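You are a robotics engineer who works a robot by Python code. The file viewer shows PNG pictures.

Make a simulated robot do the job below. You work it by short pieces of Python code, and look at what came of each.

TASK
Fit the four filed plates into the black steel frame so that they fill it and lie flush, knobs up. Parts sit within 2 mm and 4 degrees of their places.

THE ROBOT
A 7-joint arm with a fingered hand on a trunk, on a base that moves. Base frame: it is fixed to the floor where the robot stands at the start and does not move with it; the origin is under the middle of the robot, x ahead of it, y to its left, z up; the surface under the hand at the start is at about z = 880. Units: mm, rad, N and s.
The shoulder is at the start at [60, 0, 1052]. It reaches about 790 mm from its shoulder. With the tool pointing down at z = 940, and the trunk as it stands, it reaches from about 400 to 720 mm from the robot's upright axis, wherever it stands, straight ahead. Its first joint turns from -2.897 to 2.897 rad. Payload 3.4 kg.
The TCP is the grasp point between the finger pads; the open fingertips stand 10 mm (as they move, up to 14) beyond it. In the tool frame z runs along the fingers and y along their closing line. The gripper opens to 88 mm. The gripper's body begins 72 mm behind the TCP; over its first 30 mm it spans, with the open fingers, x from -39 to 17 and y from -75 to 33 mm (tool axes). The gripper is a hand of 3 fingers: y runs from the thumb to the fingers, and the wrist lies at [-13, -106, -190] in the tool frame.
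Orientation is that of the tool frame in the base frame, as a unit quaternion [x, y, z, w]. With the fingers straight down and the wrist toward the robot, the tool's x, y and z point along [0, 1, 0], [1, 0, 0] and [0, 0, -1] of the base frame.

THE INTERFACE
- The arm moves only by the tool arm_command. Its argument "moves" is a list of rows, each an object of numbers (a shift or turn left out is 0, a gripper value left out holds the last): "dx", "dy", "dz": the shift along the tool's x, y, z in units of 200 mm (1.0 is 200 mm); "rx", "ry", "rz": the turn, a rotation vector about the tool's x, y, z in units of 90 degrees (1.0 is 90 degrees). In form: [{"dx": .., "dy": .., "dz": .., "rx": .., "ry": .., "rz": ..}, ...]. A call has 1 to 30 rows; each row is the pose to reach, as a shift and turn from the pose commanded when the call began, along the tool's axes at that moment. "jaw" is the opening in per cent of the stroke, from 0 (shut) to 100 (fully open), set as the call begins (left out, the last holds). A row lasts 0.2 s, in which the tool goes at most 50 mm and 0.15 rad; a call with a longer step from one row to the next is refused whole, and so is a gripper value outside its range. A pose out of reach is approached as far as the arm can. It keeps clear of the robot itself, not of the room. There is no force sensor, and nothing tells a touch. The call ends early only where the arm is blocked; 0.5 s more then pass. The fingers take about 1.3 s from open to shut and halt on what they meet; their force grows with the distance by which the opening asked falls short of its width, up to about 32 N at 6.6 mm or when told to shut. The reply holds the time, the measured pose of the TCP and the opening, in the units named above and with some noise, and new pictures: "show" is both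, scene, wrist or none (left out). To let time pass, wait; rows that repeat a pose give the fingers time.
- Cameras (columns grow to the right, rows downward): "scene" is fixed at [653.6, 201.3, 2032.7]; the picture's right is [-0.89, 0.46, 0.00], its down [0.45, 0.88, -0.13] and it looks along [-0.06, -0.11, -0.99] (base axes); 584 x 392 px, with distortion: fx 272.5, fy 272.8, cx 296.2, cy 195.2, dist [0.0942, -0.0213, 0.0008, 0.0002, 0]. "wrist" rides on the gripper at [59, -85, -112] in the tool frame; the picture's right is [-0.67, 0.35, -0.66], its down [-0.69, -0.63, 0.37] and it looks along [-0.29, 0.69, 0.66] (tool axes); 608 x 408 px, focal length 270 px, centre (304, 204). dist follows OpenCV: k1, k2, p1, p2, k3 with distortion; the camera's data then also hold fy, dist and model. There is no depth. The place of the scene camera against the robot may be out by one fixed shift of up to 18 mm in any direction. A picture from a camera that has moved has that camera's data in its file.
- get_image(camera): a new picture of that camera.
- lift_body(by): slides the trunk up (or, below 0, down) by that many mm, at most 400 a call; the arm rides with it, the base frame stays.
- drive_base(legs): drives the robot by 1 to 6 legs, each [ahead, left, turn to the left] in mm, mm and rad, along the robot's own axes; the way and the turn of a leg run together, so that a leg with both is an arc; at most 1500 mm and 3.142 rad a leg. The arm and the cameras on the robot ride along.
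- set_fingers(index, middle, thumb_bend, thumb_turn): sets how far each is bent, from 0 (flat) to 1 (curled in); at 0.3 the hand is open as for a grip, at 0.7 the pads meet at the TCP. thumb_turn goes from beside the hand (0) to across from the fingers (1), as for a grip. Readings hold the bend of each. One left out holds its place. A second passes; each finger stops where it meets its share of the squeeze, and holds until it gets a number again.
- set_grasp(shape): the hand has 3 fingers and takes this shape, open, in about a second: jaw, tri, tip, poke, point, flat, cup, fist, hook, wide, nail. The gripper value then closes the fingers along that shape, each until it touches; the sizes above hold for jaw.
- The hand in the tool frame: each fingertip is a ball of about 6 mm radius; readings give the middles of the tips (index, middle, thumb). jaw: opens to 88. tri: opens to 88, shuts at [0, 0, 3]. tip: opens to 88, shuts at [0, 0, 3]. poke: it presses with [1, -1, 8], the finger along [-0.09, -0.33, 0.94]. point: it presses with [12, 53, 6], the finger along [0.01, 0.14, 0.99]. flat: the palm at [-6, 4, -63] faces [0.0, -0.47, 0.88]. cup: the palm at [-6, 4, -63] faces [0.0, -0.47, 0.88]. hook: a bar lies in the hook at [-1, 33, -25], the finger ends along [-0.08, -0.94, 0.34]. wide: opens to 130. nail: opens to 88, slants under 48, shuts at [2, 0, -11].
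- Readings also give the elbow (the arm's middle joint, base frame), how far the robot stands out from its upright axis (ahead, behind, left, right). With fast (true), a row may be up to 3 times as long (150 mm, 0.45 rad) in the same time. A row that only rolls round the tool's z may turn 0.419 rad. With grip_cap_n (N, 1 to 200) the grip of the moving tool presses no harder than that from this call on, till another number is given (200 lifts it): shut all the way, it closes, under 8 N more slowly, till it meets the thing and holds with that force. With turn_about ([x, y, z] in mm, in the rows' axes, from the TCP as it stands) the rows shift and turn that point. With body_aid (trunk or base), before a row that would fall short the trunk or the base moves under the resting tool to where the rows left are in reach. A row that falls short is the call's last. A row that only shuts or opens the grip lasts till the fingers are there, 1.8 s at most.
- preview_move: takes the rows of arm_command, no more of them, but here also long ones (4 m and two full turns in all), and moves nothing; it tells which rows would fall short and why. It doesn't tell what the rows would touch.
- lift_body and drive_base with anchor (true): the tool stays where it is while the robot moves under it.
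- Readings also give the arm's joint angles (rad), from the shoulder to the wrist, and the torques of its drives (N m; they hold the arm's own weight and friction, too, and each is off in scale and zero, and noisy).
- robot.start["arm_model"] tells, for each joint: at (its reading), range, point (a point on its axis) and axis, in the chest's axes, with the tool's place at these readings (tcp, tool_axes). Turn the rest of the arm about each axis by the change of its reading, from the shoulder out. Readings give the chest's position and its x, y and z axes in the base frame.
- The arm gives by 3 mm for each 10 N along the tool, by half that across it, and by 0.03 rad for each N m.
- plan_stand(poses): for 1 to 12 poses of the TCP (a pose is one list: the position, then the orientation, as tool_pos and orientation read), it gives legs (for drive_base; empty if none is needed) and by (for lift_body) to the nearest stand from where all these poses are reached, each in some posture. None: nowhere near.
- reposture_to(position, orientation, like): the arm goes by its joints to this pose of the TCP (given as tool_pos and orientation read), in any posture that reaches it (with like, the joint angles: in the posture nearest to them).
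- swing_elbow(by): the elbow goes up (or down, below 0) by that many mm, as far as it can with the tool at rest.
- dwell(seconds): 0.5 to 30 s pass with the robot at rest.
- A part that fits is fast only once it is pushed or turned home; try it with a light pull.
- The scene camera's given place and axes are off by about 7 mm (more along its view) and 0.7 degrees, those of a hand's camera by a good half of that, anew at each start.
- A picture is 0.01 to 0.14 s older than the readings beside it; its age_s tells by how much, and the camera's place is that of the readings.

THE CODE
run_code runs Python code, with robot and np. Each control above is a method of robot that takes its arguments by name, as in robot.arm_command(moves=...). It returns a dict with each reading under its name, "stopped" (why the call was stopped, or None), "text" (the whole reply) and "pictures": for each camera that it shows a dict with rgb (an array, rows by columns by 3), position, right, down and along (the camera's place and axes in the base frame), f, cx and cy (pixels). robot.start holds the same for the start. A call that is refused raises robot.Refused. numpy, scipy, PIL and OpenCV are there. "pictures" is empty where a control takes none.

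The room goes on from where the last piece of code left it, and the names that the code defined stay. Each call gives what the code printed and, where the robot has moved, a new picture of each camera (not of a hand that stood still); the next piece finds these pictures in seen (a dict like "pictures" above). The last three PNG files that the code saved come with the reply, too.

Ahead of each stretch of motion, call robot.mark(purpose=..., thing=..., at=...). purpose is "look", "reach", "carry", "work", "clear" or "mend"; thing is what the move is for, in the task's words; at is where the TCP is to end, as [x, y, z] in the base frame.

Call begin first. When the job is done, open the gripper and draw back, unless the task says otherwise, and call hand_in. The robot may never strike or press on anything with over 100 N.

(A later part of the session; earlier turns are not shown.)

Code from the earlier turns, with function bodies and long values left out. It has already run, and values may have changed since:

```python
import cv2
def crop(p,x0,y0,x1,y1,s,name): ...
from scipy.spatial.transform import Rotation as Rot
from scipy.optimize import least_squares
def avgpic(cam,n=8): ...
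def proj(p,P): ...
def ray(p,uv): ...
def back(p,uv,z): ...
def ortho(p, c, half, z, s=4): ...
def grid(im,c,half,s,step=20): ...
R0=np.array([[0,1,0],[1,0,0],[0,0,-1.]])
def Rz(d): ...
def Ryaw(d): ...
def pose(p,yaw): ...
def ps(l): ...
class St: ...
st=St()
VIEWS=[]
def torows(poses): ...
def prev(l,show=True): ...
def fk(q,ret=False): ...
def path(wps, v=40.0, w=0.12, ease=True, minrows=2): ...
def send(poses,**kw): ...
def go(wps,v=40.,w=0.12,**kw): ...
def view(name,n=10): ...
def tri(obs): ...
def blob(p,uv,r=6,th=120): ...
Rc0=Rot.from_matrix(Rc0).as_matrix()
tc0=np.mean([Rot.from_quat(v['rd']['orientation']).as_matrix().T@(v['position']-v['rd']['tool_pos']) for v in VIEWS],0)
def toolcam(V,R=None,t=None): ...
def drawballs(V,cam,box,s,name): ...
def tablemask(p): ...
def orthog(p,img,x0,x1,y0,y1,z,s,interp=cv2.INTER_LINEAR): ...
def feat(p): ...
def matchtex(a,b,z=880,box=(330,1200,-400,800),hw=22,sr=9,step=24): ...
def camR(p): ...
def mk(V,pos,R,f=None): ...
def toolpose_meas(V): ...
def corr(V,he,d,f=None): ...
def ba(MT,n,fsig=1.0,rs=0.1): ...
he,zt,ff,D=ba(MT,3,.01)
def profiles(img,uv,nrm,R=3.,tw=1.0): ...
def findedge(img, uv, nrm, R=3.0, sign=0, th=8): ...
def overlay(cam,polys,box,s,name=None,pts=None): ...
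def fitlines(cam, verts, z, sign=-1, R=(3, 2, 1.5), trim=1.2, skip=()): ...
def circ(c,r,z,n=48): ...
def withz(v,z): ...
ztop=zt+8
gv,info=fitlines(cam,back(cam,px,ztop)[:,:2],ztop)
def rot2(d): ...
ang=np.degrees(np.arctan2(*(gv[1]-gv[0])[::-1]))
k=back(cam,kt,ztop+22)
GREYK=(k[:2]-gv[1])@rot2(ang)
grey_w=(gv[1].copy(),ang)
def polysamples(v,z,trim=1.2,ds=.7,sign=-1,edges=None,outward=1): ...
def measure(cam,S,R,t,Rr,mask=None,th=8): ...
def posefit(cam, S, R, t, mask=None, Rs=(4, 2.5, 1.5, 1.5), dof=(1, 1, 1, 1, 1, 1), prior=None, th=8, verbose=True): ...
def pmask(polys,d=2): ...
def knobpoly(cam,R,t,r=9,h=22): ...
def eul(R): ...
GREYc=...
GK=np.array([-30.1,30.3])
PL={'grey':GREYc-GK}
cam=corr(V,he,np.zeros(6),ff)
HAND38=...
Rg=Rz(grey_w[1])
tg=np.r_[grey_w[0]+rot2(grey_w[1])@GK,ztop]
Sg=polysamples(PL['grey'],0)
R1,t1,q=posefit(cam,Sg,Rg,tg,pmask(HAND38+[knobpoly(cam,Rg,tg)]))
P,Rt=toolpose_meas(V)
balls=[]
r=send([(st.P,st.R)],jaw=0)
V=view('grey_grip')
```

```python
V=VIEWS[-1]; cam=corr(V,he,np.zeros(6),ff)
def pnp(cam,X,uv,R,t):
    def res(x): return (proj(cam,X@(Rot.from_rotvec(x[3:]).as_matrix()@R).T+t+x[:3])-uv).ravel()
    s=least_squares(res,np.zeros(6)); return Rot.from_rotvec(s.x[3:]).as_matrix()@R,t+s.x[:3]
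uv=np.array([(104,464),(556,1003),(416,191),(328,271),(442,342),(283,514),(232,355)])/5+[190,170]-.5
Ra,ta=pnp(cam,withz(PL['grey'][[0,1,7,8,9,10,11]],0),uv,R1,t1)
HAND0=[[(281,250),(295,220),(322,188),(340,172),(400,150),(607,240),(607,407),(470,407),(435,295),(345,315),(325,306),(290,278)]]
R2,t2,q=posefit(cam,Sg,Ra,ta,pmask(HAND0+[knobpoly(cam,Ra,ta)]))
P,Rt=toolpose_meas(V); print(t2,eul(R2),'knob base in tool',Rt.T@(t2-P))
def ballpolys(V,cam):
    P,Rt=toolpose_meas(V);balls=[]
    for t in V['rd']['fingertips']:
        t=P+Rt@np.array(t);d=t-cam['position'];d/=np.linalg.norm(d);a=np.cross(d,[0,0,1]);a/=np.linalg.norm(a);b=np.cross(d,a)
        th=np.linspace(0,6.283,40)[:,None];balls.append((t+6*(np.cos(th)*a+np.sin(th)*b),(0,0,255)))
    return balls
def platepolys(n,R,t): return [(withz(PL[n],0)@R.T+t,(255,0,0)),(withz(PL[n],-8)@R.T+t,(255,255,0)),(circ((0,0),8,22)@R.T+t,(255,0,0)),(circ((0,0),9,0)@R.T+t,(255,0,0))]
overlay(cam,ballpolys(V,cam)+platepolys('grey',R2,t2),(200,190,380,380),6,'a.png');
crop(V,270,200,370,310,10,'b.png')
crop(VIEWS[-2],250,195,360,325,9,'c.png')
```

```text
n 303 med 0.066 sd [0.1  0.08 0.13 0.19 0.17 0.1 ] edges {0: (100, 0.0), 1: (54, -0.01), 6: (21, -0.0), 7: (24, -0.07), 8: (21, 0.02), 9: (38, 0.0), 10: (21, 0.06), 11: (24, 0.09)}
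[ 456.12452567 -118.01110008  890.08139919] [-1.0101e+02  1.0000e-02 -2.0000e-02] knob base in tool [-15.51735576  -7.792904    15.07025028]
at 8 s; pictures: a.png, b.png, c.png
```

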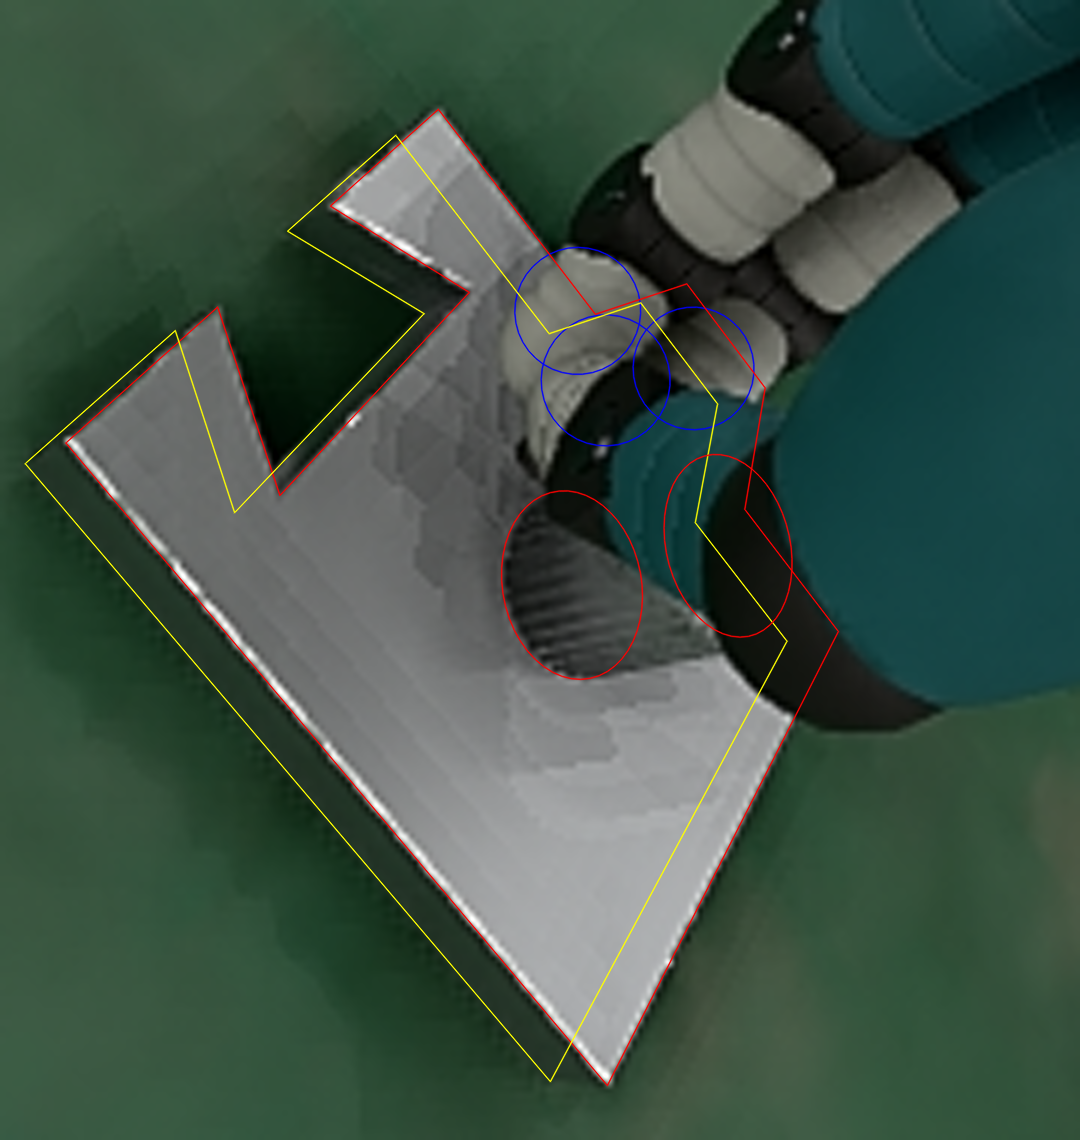

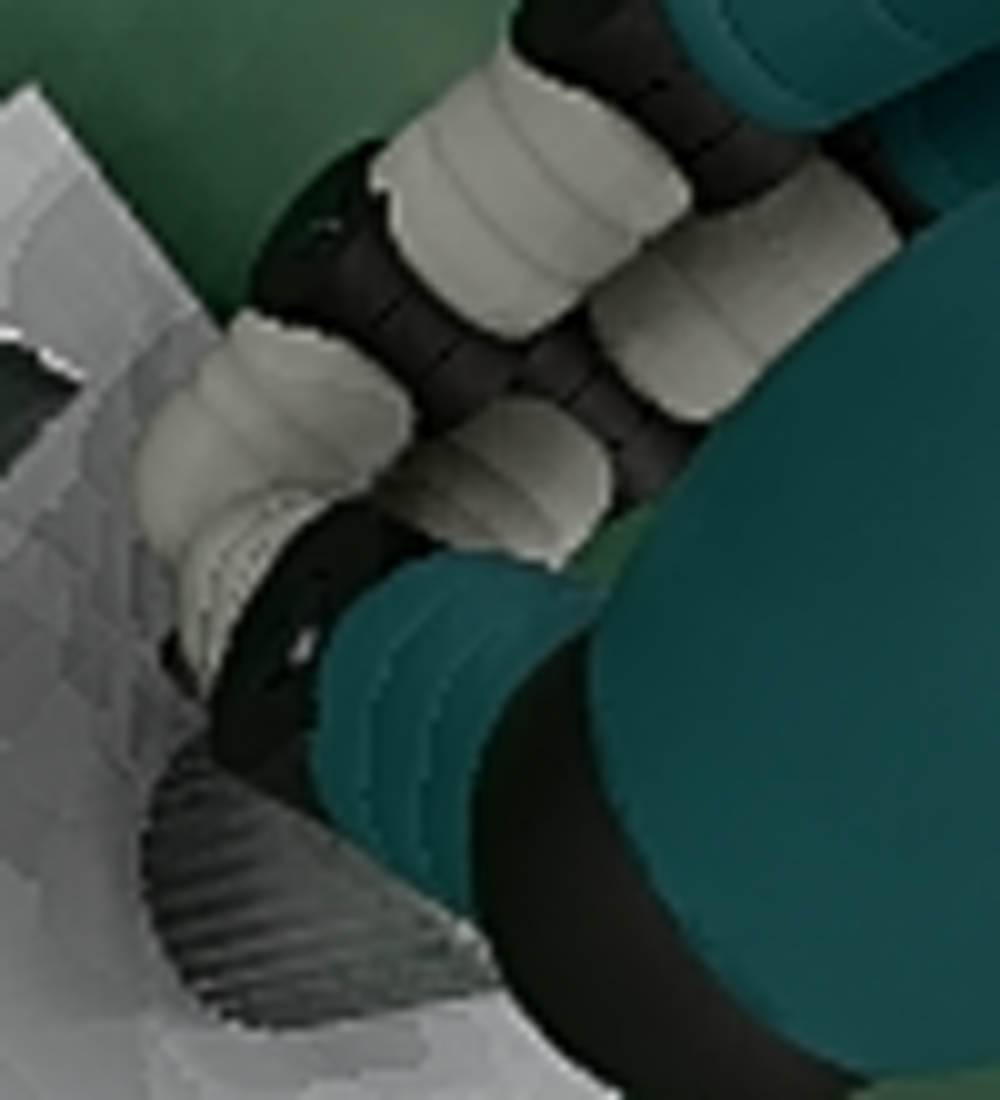

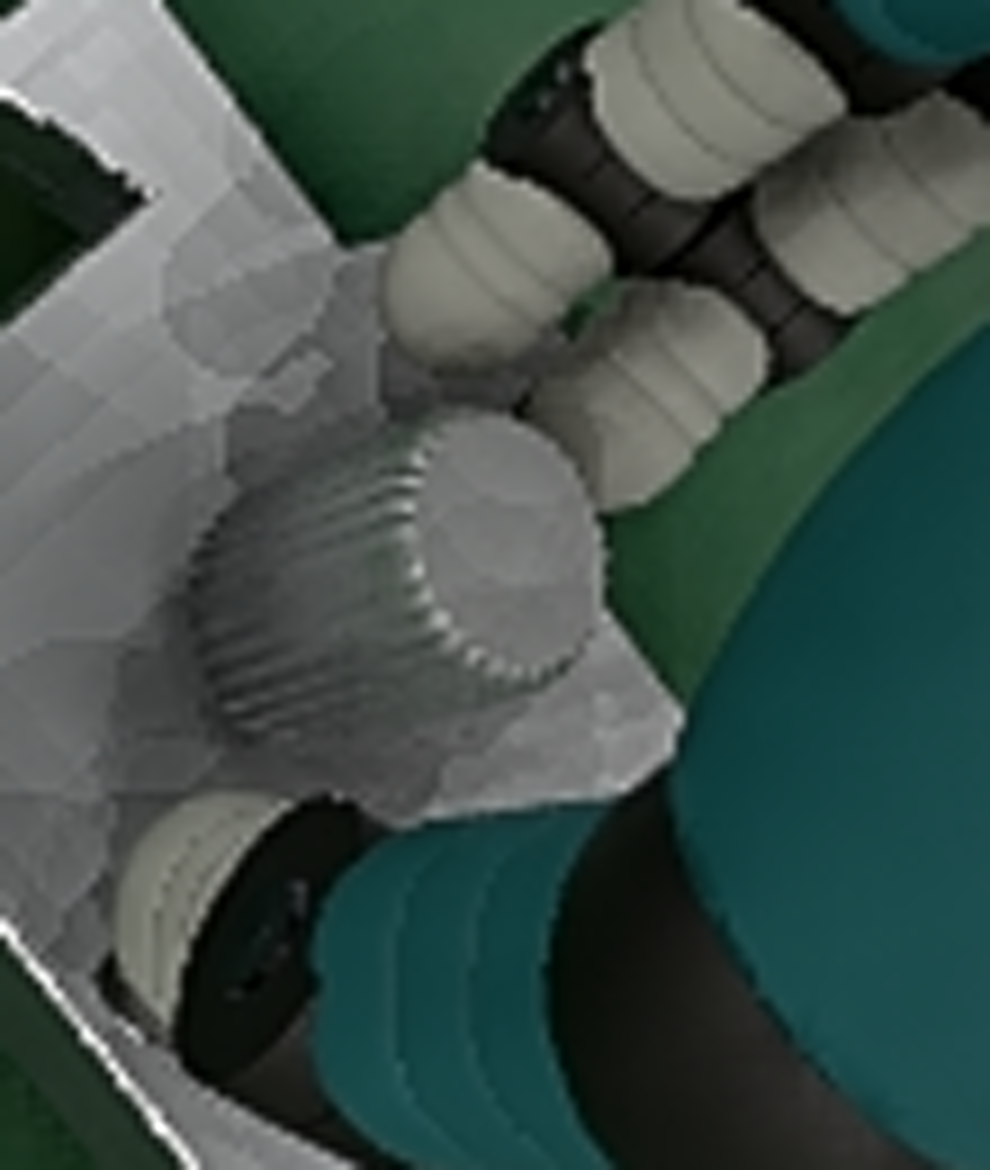

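```python
robot.mark(purpose='mend',thing='grey plate',at=[455.8,-117.8,906])
tgt=st.P+st.R@np.array([-15.5,-7.8-0.3,-1])
poses=[(st.P+[0,0,.5],st.R),(st.P+[0,0,1],st.R),(st.P+[0,0,1],st.R)]+[(st.P+[0,0,1]+(tgt-st.P-[0,0,1])*f,st.R) for f in (.2,.55,.85,1)]
r=send(poses,jaw=38)
print(r['fingertips'],r['bend'])
V=view('grey_low2'); cam=corr(V,he,np.zeros(6),ff)
R3,t3,q=posefit(cam,Sg,R2,t2,pmask(HAND38+[knobpoly(cam,R2,t2)]),Rs=(6,4,2.5,1.5,1.5))
P,Rt=toolpose_meas(V); print(t3,eul(R3),'knob base in tool',Rt.T@(t3-P))
overlay(cam,ballpolys(V,cam)+platepolys('grey',R3,t3),(190,180,360,350),7,'a.png');
```

```text
t 11.0 stopped None cmd [ 455.9 -117.8  906. ] meas-cmd [-0.3  1.9  0.4] rot [-0.08 -0.08  0.  ] w 33.0
  q [0.056, 0.195, -0.38, 2.211, 1.176, 0.34, -1.463] tq [-0.07, -5.37, -0.79, -5.93, 0.07, 0.13, 0.06] chest [0.3, -0.1, 1050.8]
[[4.7, 22.8, 3.5], [-8.7, 21.7, 2.9], [0.3, -22.5, 2.4]] [0.55, 0.55, 0.54, 1.0]
  n 273 med 0.057 sd [0.12 0.06 0.17 0.24 0.15 0.12] edges {0: (96, 0.01), 1: (8, -0.01), 2: (4, -0.07), 5: (6, -0.21), 6: (37, 0.02), 7: (21, 0.01), 8: (20, 0.04), 9: (37, -0.05), 10: (21, 0.02), 11: (23, 0.04)}
[ 456.36572992 -116.87915105  889.72607426] [-100.89    0.27    0.11] knob base in tool [-1.17728499  0.25655083 17.17594304]
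at 11 s; pictures: scene, wrist, a.png
```

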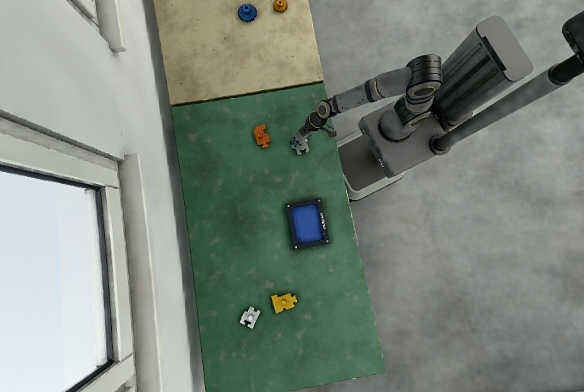

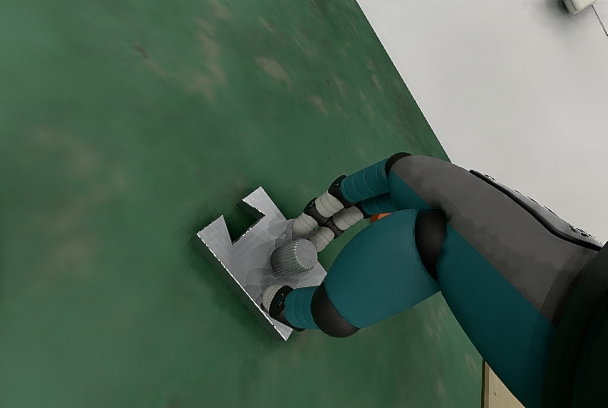

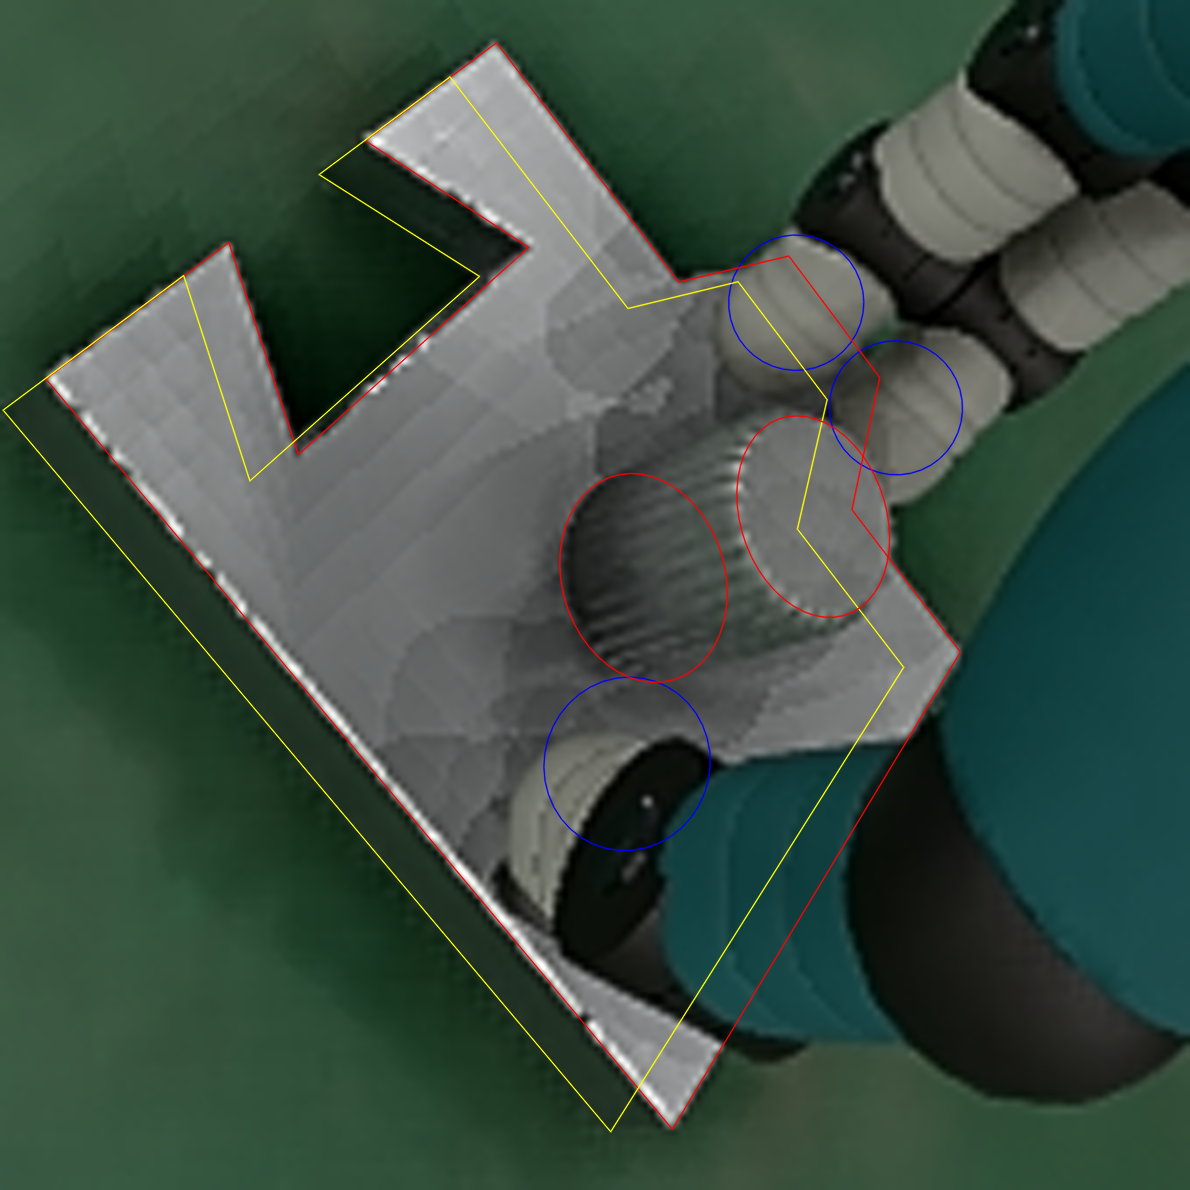

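```python
r=go([(st.P+[0,-1.0,-0.8],st.R)],v=5)
r=send([(st.P,st.R)],jaw=0,grip_cap_n=7)
print(r['fingertips'],r['bend'])
V=view('grey_grip2'); cam=corr(V,he,np.zeros(6),ff)
R4,t4,q=posefit(cam,Sg,R3,t3,pmask(HAND38+HAND0+[knobpoly(cam,R3,t3)]),Rs=(6,4,2.5,1.5,1.5))
P,Rt=toolpose_meas(V); print(t4,eul(R4),'knob base in tool',Rt.T@(t4-P))
overlay(cam,ballpolys(V,cam)+platepolys('grey',R4,t4),(190,180,360,350),7,'a.png');
```

```text
t 12.0 stopped None cmd [ 455.9 -118.8  905.2] meas-cmd [0.6 1.1 1.2] rot [-0.08 -0.08 -0.  ] w 33.0
  q [0.061, 0.201, -0.379, 2.208, 1.187, 0.342, -1.475] tq [-0.66, -5.21, -0.27, -6.25, 0.16, -0.01, 0.1] chest [0.3, -0.1, 1050.8]
t 14.1 stopped None cmd [ 455.9 -118.8  905.2] meas-cmd [0.7 1.2 1. ] rot [-0.08 -0.08 -0.  ] w 12.8
  q [0.061, 0.202, -0.379, 2.208, 1.189, 0.342, -1.477] tq [-0.8, -5.53, -0.33, -6.39, 0.15, 0.1, 0.11] chest [0.3, -0.2, 1050.8]
[[5.2, 14.3, 3.0], [-8.6, 11.4, 2.8], [-0.2, -11.5, 3.2]] [0.64, 0.66, 0.65, 1.0]
  n 286 med 0.052 sd [0.1  0.05 0.14 0.26 0.15 0.11] edges {0: (100, 0.0), 1: (13, 0.0), 5: (8, 0.04), 6: (37, 0.0), 7: (24, -0.01), 8: (20, 0.09), 9: (40, 0.04), 10: (21, 0.1), 11: (23, -0.0)}
[ 453.55523054 -117.2055654   890.93240019] [-1.0163e+02  1.8000e-01  1.0000e-02] knob base in tool [ 0.64471613 -3.12120486 15.73394462]
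at 14 s; pictures: scene, wrist, a.png
```

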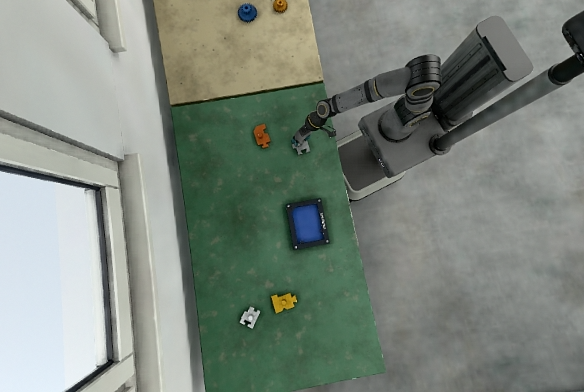

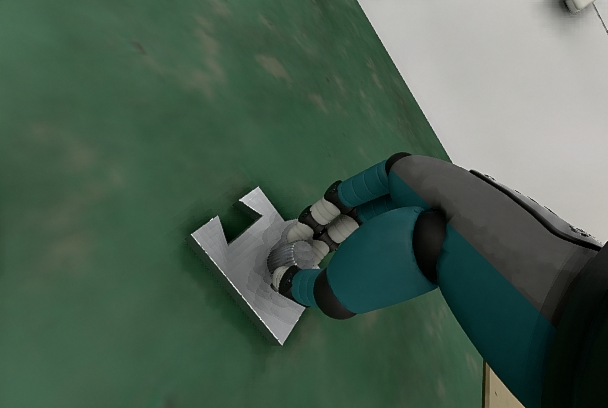

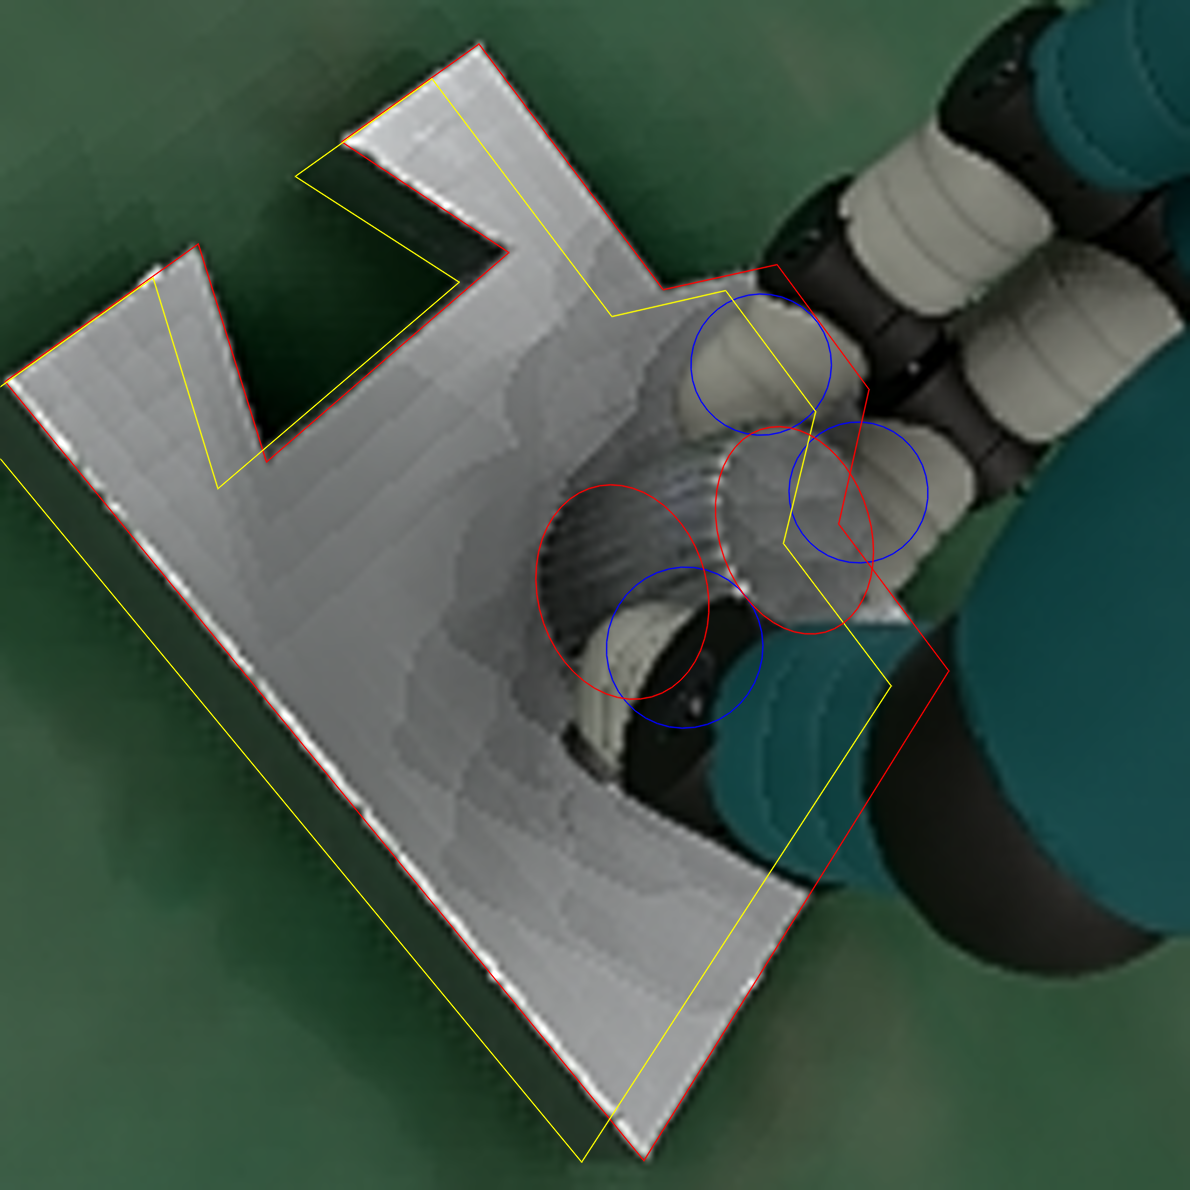

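```python
robot.mark(purpose='carry',thing='grey plate',at=[545,170,910])
P0=st.P.copy()
r=send([(P0+[0,0,h],st.R) for h in (1.5,6,14,24,34,40)],grip_cap_n=10)
print(r['fingertips'],r['bend'])
V=view('grey_lift')
def tcam(V): return toolcam(V,Rot.from_rotvec(np.radians(he[3:])).as_matrix()@Rc0,tc0+he[:3])
Rh,th_=Rt.T@R4,Rt.T@(t4-P)
HANDG=[[(266,272),(280,262),(284,232),(298,212),(322,188),(340,172),(400,150),(607,240),(607,407),(470,407),(435,295),(345,322),(305,311),(270,292)]]
tc=tcam(V)
Rh2,th2,q=posefit(tc,Sg,Rh,th_,pmask(HANDG+[knobpoly(tc,Rh,th_)]),Rs=(6,4,2.5,1.5,1.5))
print(th_,th2,eul(R0@Rh),eul(R0@Rh2))
overlay(tc,platepolys('grey',Rh2,th2),(180,180,360,360),6,'a.png');
```

```text
t 16.0 stopped None cmd [ 455.9 -118.8  945.2] meas-cmd [-1.5  0.6  0.7] rot [-0.16 -0.   -0.  ] w 10.7
  q [-0.017, 0.094, -0.457, 2.18, 0.841, 0.394, -1.134] tq [-0.45, -5.96, -0.33, -8.5, 0.24, -0.23, 0.11] chest [0.5, -0.2, 1050.8]
[[4.6, 12.6, 3.3], [-9.1, 10.7, 3.9], [1.1, -11.0, 2.6]] [0.64, 0.66, 0.66, 1.0]
  n 306 med 0.063 sd [0.05 0.09 0.12 0.14 0.27 0.11] edges {0: (103, 0.02), 1: (31, 0.0), 5: (3, 0.36), 6: (37, 0.03), 7: (24, -0.03), 8: (21, 0.13), 9: (41, 0.11), 10: (22, 0.23), 11: (24, 0.01)}
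[ 0.64471613 -3.12120486 15.73394462] [ 0.29424832 -3.10301792 16.59108762] [-1.0165e+02  2.3000e-01  4.0000e-02] [-103.31   -1.7    -0.61]
at 16 s; pictures: scene, wrist, a.png
```

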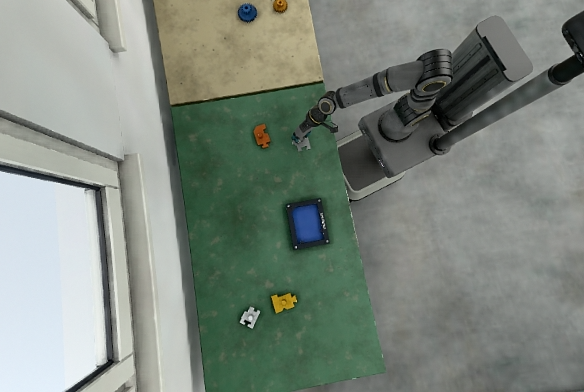

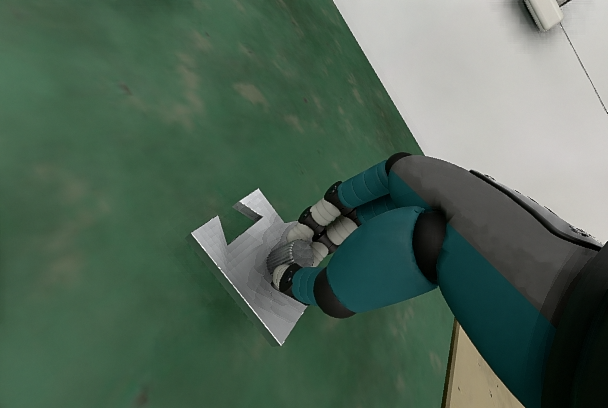

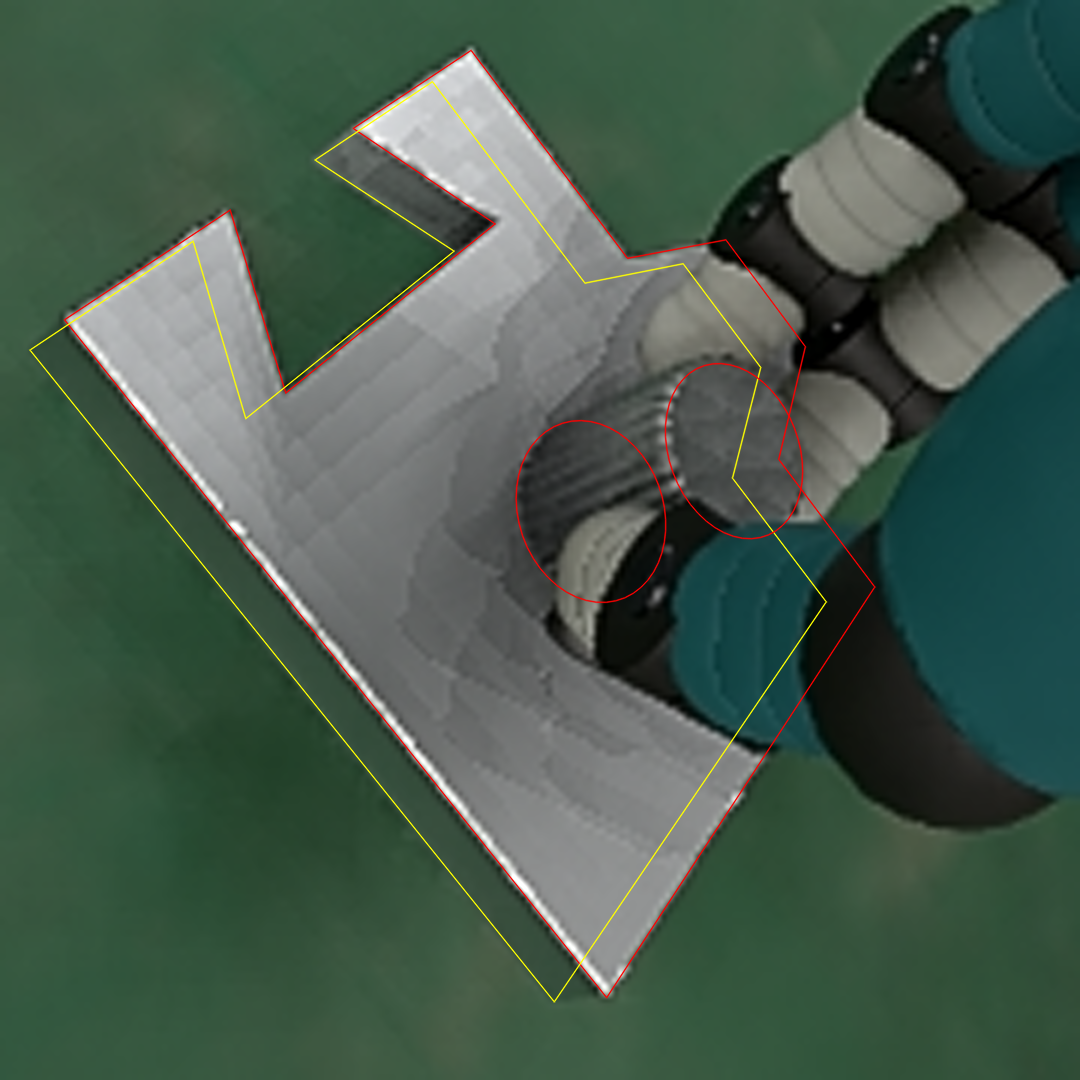

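```python
cA=corr(VIEWS[0],he,D[0],ff); cB=corr(VIEWS[1],he,D[1],ff)
pa=np.array([(80,231),(673,84),(1057,639),(592,952),(232,281),(657,158),(620,829)])/6+[70,120]-.5
crop(cB,0,0,230,200,6,'a.png')
pb={1:(127,8.5),2:(219.6,142.8),3:(88.5,186),5:(125,26),6:(102,158.5)}
for i,uv in pb.items(): print(i,tri([(cA,pa[i]),(cB,np.array(uv)-.5)]))
for z in (894,896): print(back(cA,pa,z).round(1))
```

```text
1 (array([671.21986836, 269.12672065, 910.89131791]), [array([-1.01,  0.31]), array([ 1.49, -0.23])])
2 (array([626.82552422,  89.79143049, 904.89108181]), [array([-0.3 ,  0.09]), array([ 0.41, -0.1 ])])
3 (array([486.28103091, 132.22995554, 898.62259979]), [array([-0.85,  0.66]), array([ 1.5 , -0.76])])
5 (array([658.66535192, 258.16058429, 899.59086108]), [array([-0.52,  0.17]), array([ 0.77, -0.13])])
6 (array([511.64581792, 145.4747408 , 900.49293863]), [array([-0.05,  0.03]), array([ 0.09, -0.04])])
[[544.  315.  894. ]
 [686.8 272.5 894. ]
 [634.8  86.9 894. ]
 [489.  131.3 894. ]
 [557.2 290.3 894. ]
 [663.8 259.  894. ]
 [514.2 144.8 894. ]]
[[543.1 314.3 896. ]
 [685.2 272.  896. ]
 [633.4  87.3 896. ]
 [488.4 131.6 896. ]
 [556.3 289.7 896. ]
 [662.3 258.6 896. ]
 [513.4 145.  896. ]]
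at 16 s; pictures: a.png
```

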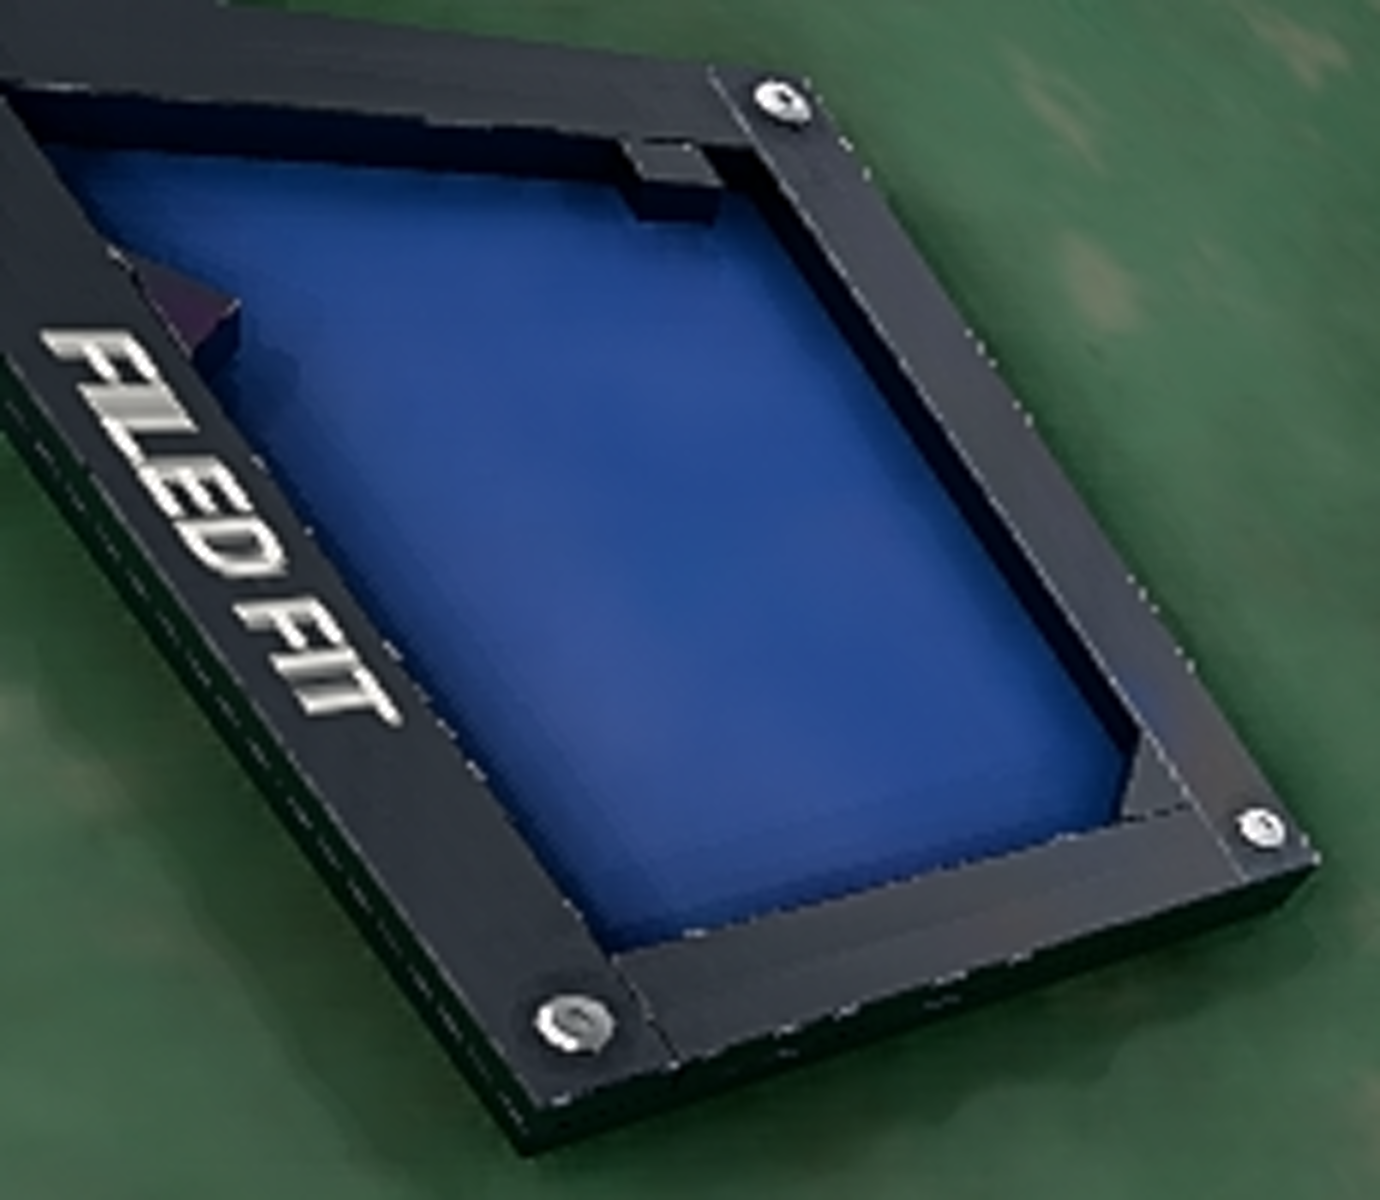

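```python
def rect(a,b): return np.array([[-a,-b],[a,-b],[a,b],[-a,b]],float)
def frameS(fp,ds=1.):
    a,b,A,B=fp[:4]
    So=polysamples(rect(A,B),0,3,ds,0)
    Si=polysamples(rect(a,b),0,2,ds,0,outward=-1); Si[:,10]+=4
    u,v=Si[:,0],Si[:,1]
    keep=~(((u>a-19)&(v>b-19))|((Si[:,10]==7)&(v>b-32))|((Si[:,10]==4)&(u>-56)&(u<-22)))
    return np.r_[So,Si[keep]]
def framepolys(fp,R,t):
    return [(withz(rect(*fp[:2]),0)@R.T+t,(255,0,0)),(withz(rect(*fp[2:4]),0)@R.T+t,(255,0,0)),(withz(rect(*fp[:2]),-8)@R.T+t,(255,255,0))]
fp=np.array([75,55,96,75.]); x=np.array([585.5,201,899,-106.3])
Rf=Rz(x[3]); tf=x[:3]
cams=[cA,cB]
for Rr in (5,3,2,1.5,1.5):
    S=frameS(fp); fp0=fp.copy(); Ms=[measure(c,S,Rz(x[3]),x[:3],Rr,None,6) for c in cams]
    def res(p,raw=False):
        X=S[:,:3].copy(); e=S[:,10].astype(int); d=p[4:8]-fp0
        sg=np.array([[0,-d[3]],[d[2],0],[0,d[3]],[-d[2],0],[0,-d[1]],[d[0],0],[0,d[1]],[-d[0],0]])
        X[:,:2]+=sg[e]; X=X@Rz(p[3]).T+p[:3]
        o=[((proj(c,X[ok])-q[ok])*nn[ok]).sum(1) for c,(q,nn,ok) in zip(cams,Ms)]
        return o if raw else np.concatenate(o)
    s=least_squares(res,np.r_[x,fp],loss='cauchy',f_scale=.15*Rr); x=s.x[:4]; fp=s.x[4:]
print(x.round(2),fp.round(2))
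for o,(q,nn,ok) in zip(res(s.x,True),Ms): print({int(i):round(float(np.median(o[S[ok,10]==i])),2) for i in np.unique(S[ok,10])})
Rf=Rz(x[3]); tf=x[:3].copy()
overlay(cA,framepolys(fp,Rf,tf),(70,120,260,290),6,'a.png',Ms[0][0][Ms[0][2]]);overlay(cB,framepolys(fp,Rf,tf),(0,0,230,200),5,'b.png',Ms[1][0][Ms[1][2]]);
```

```text
[ 583.68  200.96  902.16 -106.68] [75.32 54.68 94.18 74.78]
{0: 0.01, 1: 0.02, 2: -0.1, 3: 0.07, 4: 0.13, 5: -0.09, 6: -0.04, 7: -0.01}
{0: 0.06, 1: -0.01, 2: -0.03, 3: -0.26, 4: 0.27, 5: 0.04, 6: -0.09, 7: -0.02}
at 16 s; pictures: a.png, b.png
```

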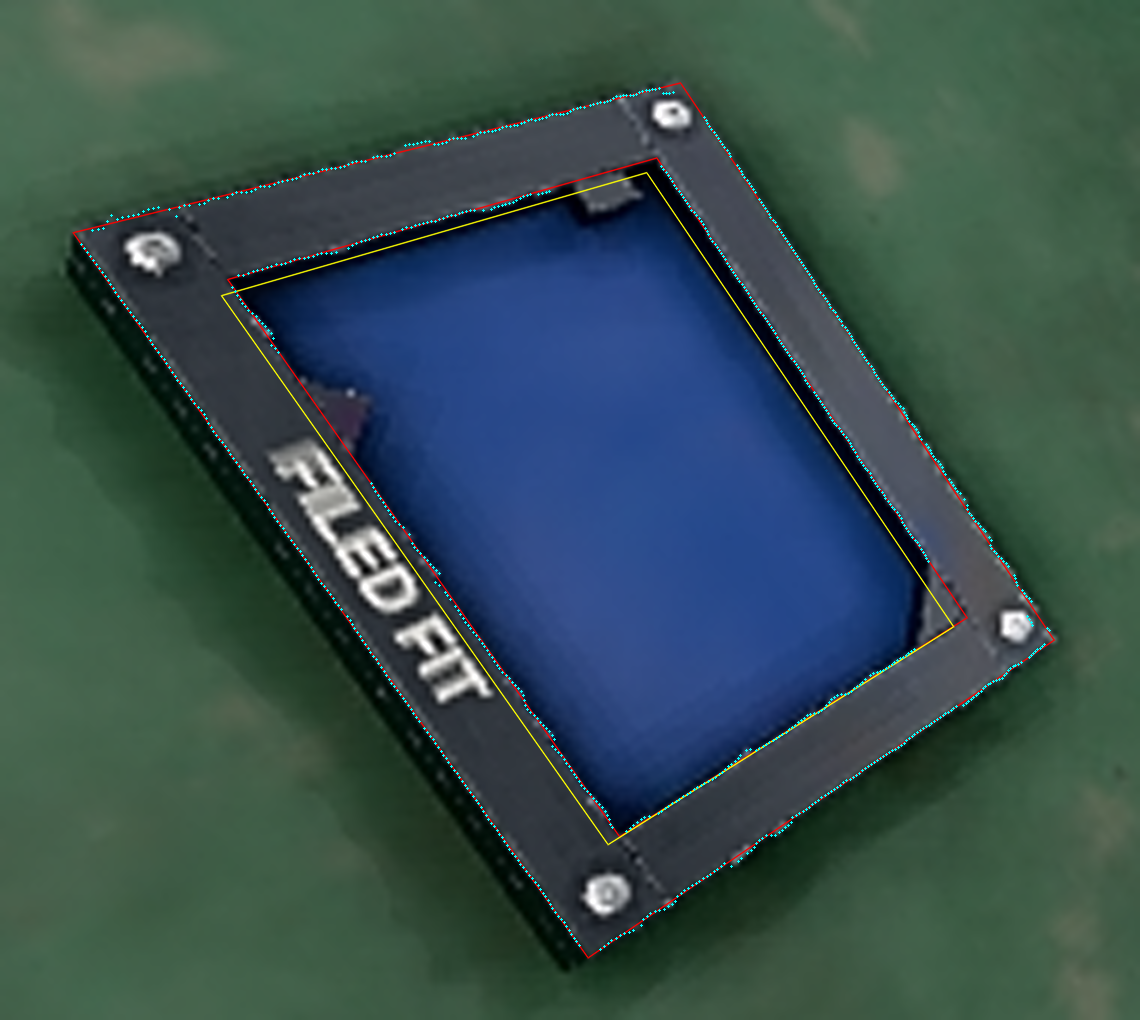

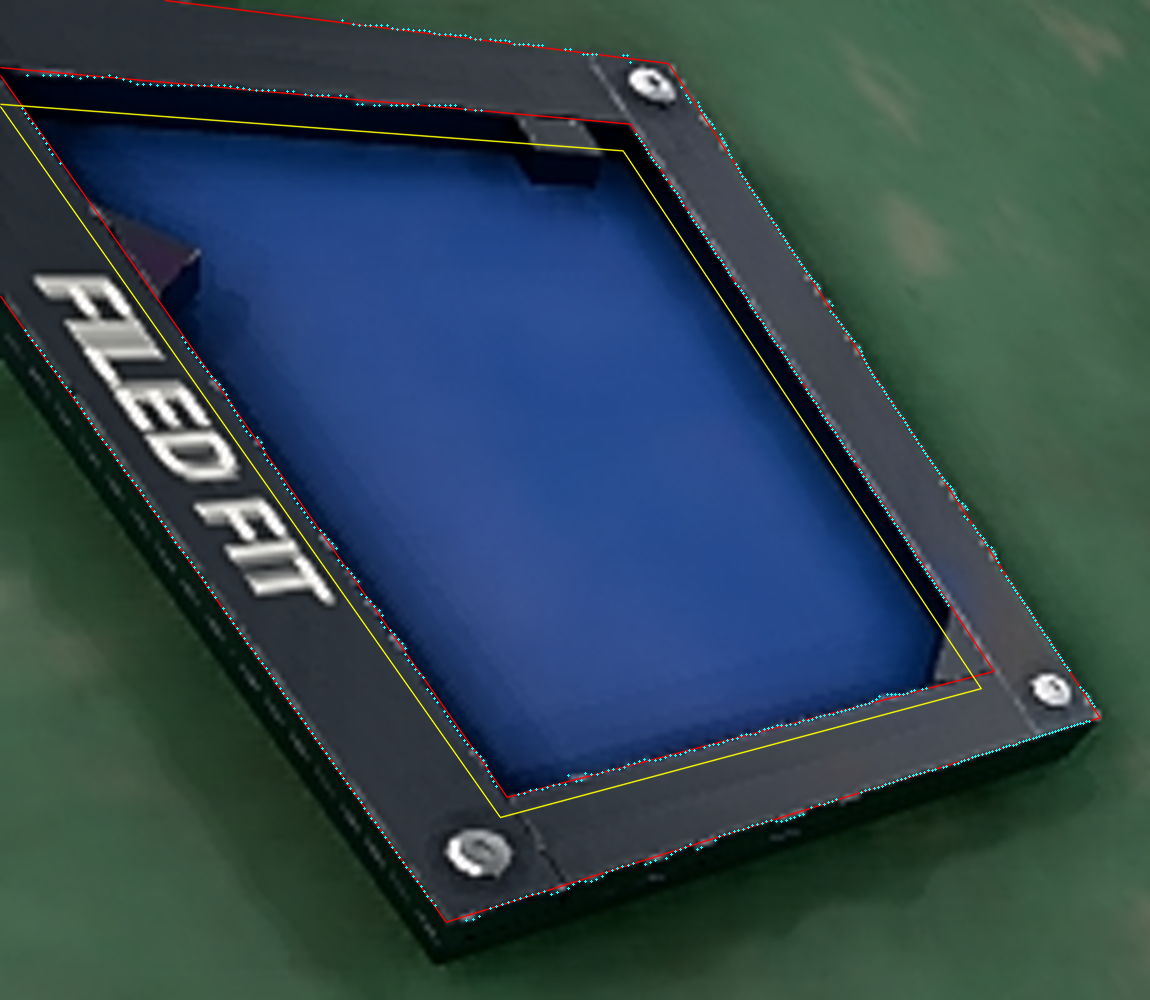

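```python
r=go([((470,-80,958),Ryaw(-.5)),((545,150,960),Ryaw(-3.2)),((551,165,953),Ryaw(-3.4))],v=32)
print(r['fingertips'],r['bend'])
V=view('grey_hover'); crop(V,0,40,400,380,3,'a.png')
tc=tcam(V)
Rh3,th3,q=posefit(tc,Sg,Rh2,th2,pmask(HANDG+[knobpoly(tc,Rh2,th2)]),Rs=(4,2.5,1.5,1.5))
print(th3,eul(R0@Rh3))
```

```text
t 19.6 stopped None cmd [551. 165. 953.] meas-cmd [-0.9  1.6  1. ] rot [ 0.32 -0.01  0.08] w 10.7
  q [-0.878, 0.461, -0.593, 1.726, -0.049, 0.435, 0.51] tq [0.04, -8.78, -3.02, -8.28, -0.07, -0.66, 0.06] chest [0.5, 0.5, 1051.1]
[[4.6, 12.6, 3.3], [-9.1, 10.7, 3.9], [1.1, -11.0, 2.6]] [0.64, 0.66, 0.66, 1.0]
  n 299 med 0.058 sd [0.05 0.09 0.11 0.14 0.29 0.12] edges {0: (101, 0.01), 1: (31, 0.03), 5: (3, 0.08), 6: (37, 0.01), 7: (23, -0.01), 8: (21, 0.22), 9: (38, 0.18), 10: (21, 0.18), 11: (24, -0.06)}
[ 0.02820787 -3.14256677 16.86508205] [-103.3    -2.66   -0.5 ]
at 20 s; pictures: scene, wrist, a.png
```

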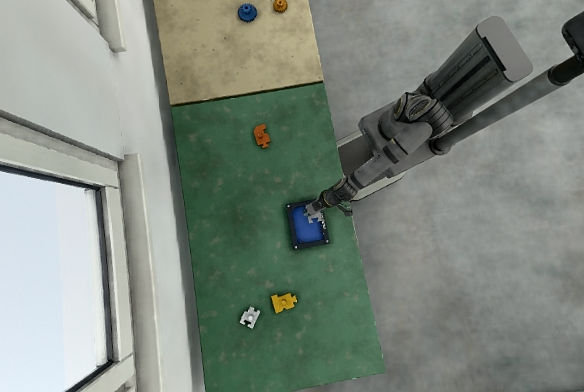

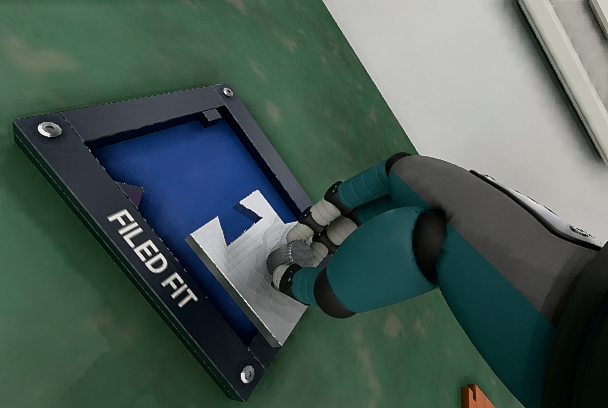

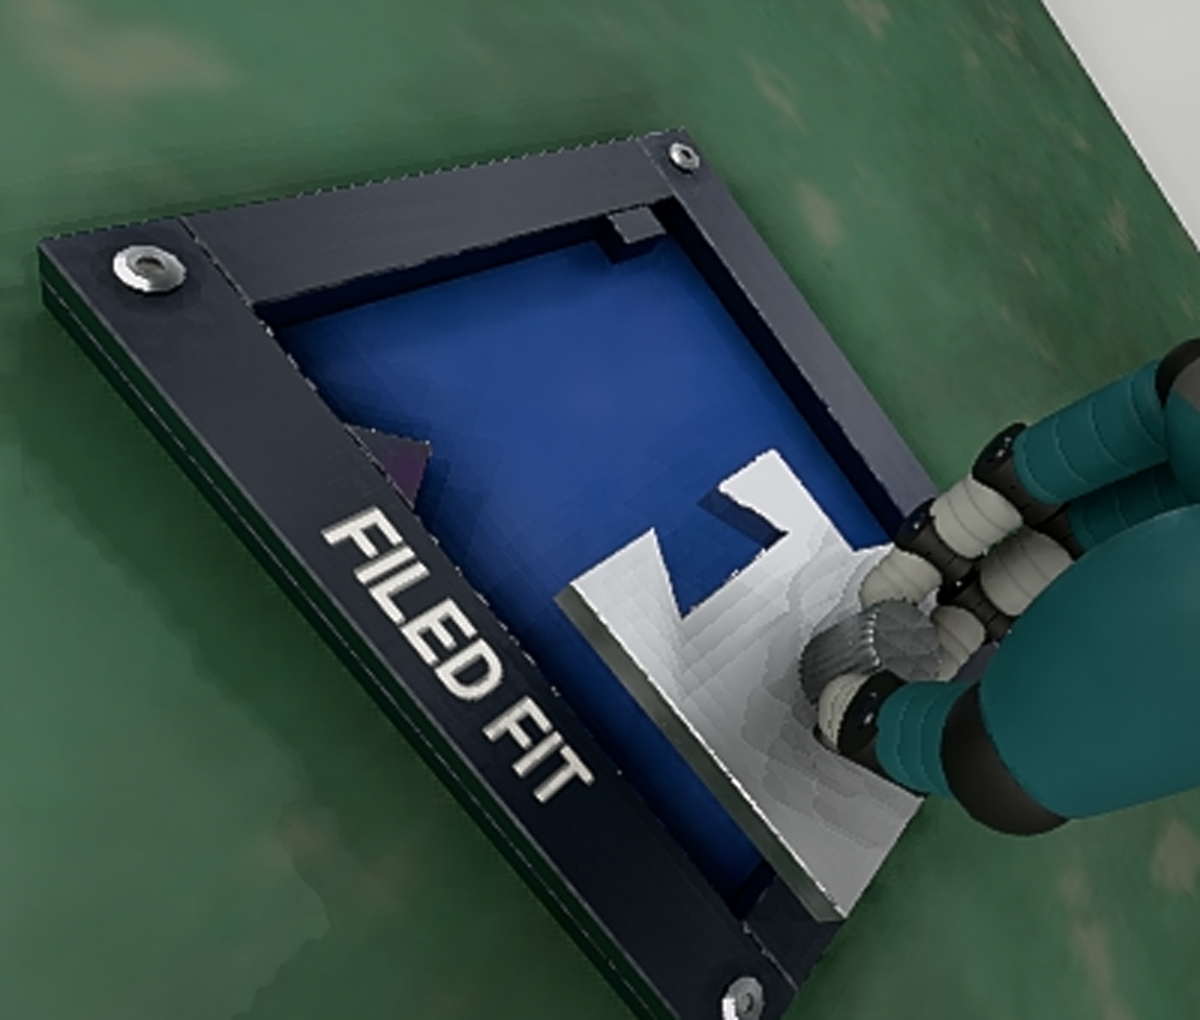

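```python
V=VIEWS[-1]
def gam(im,g=.55): return (255*(im/255.)**g).astype(np.uint8)
crop(gam(V['rgb']),0,70,160,230,7,'a.png');crop(gam(V['rgb']),170,70,320,220,7,'b.png');crop(gam(V['rgb']),170,225,320,408,6,'c.png')
```

```text
at 20 s; pictures: a.png, b.png, c.png
```

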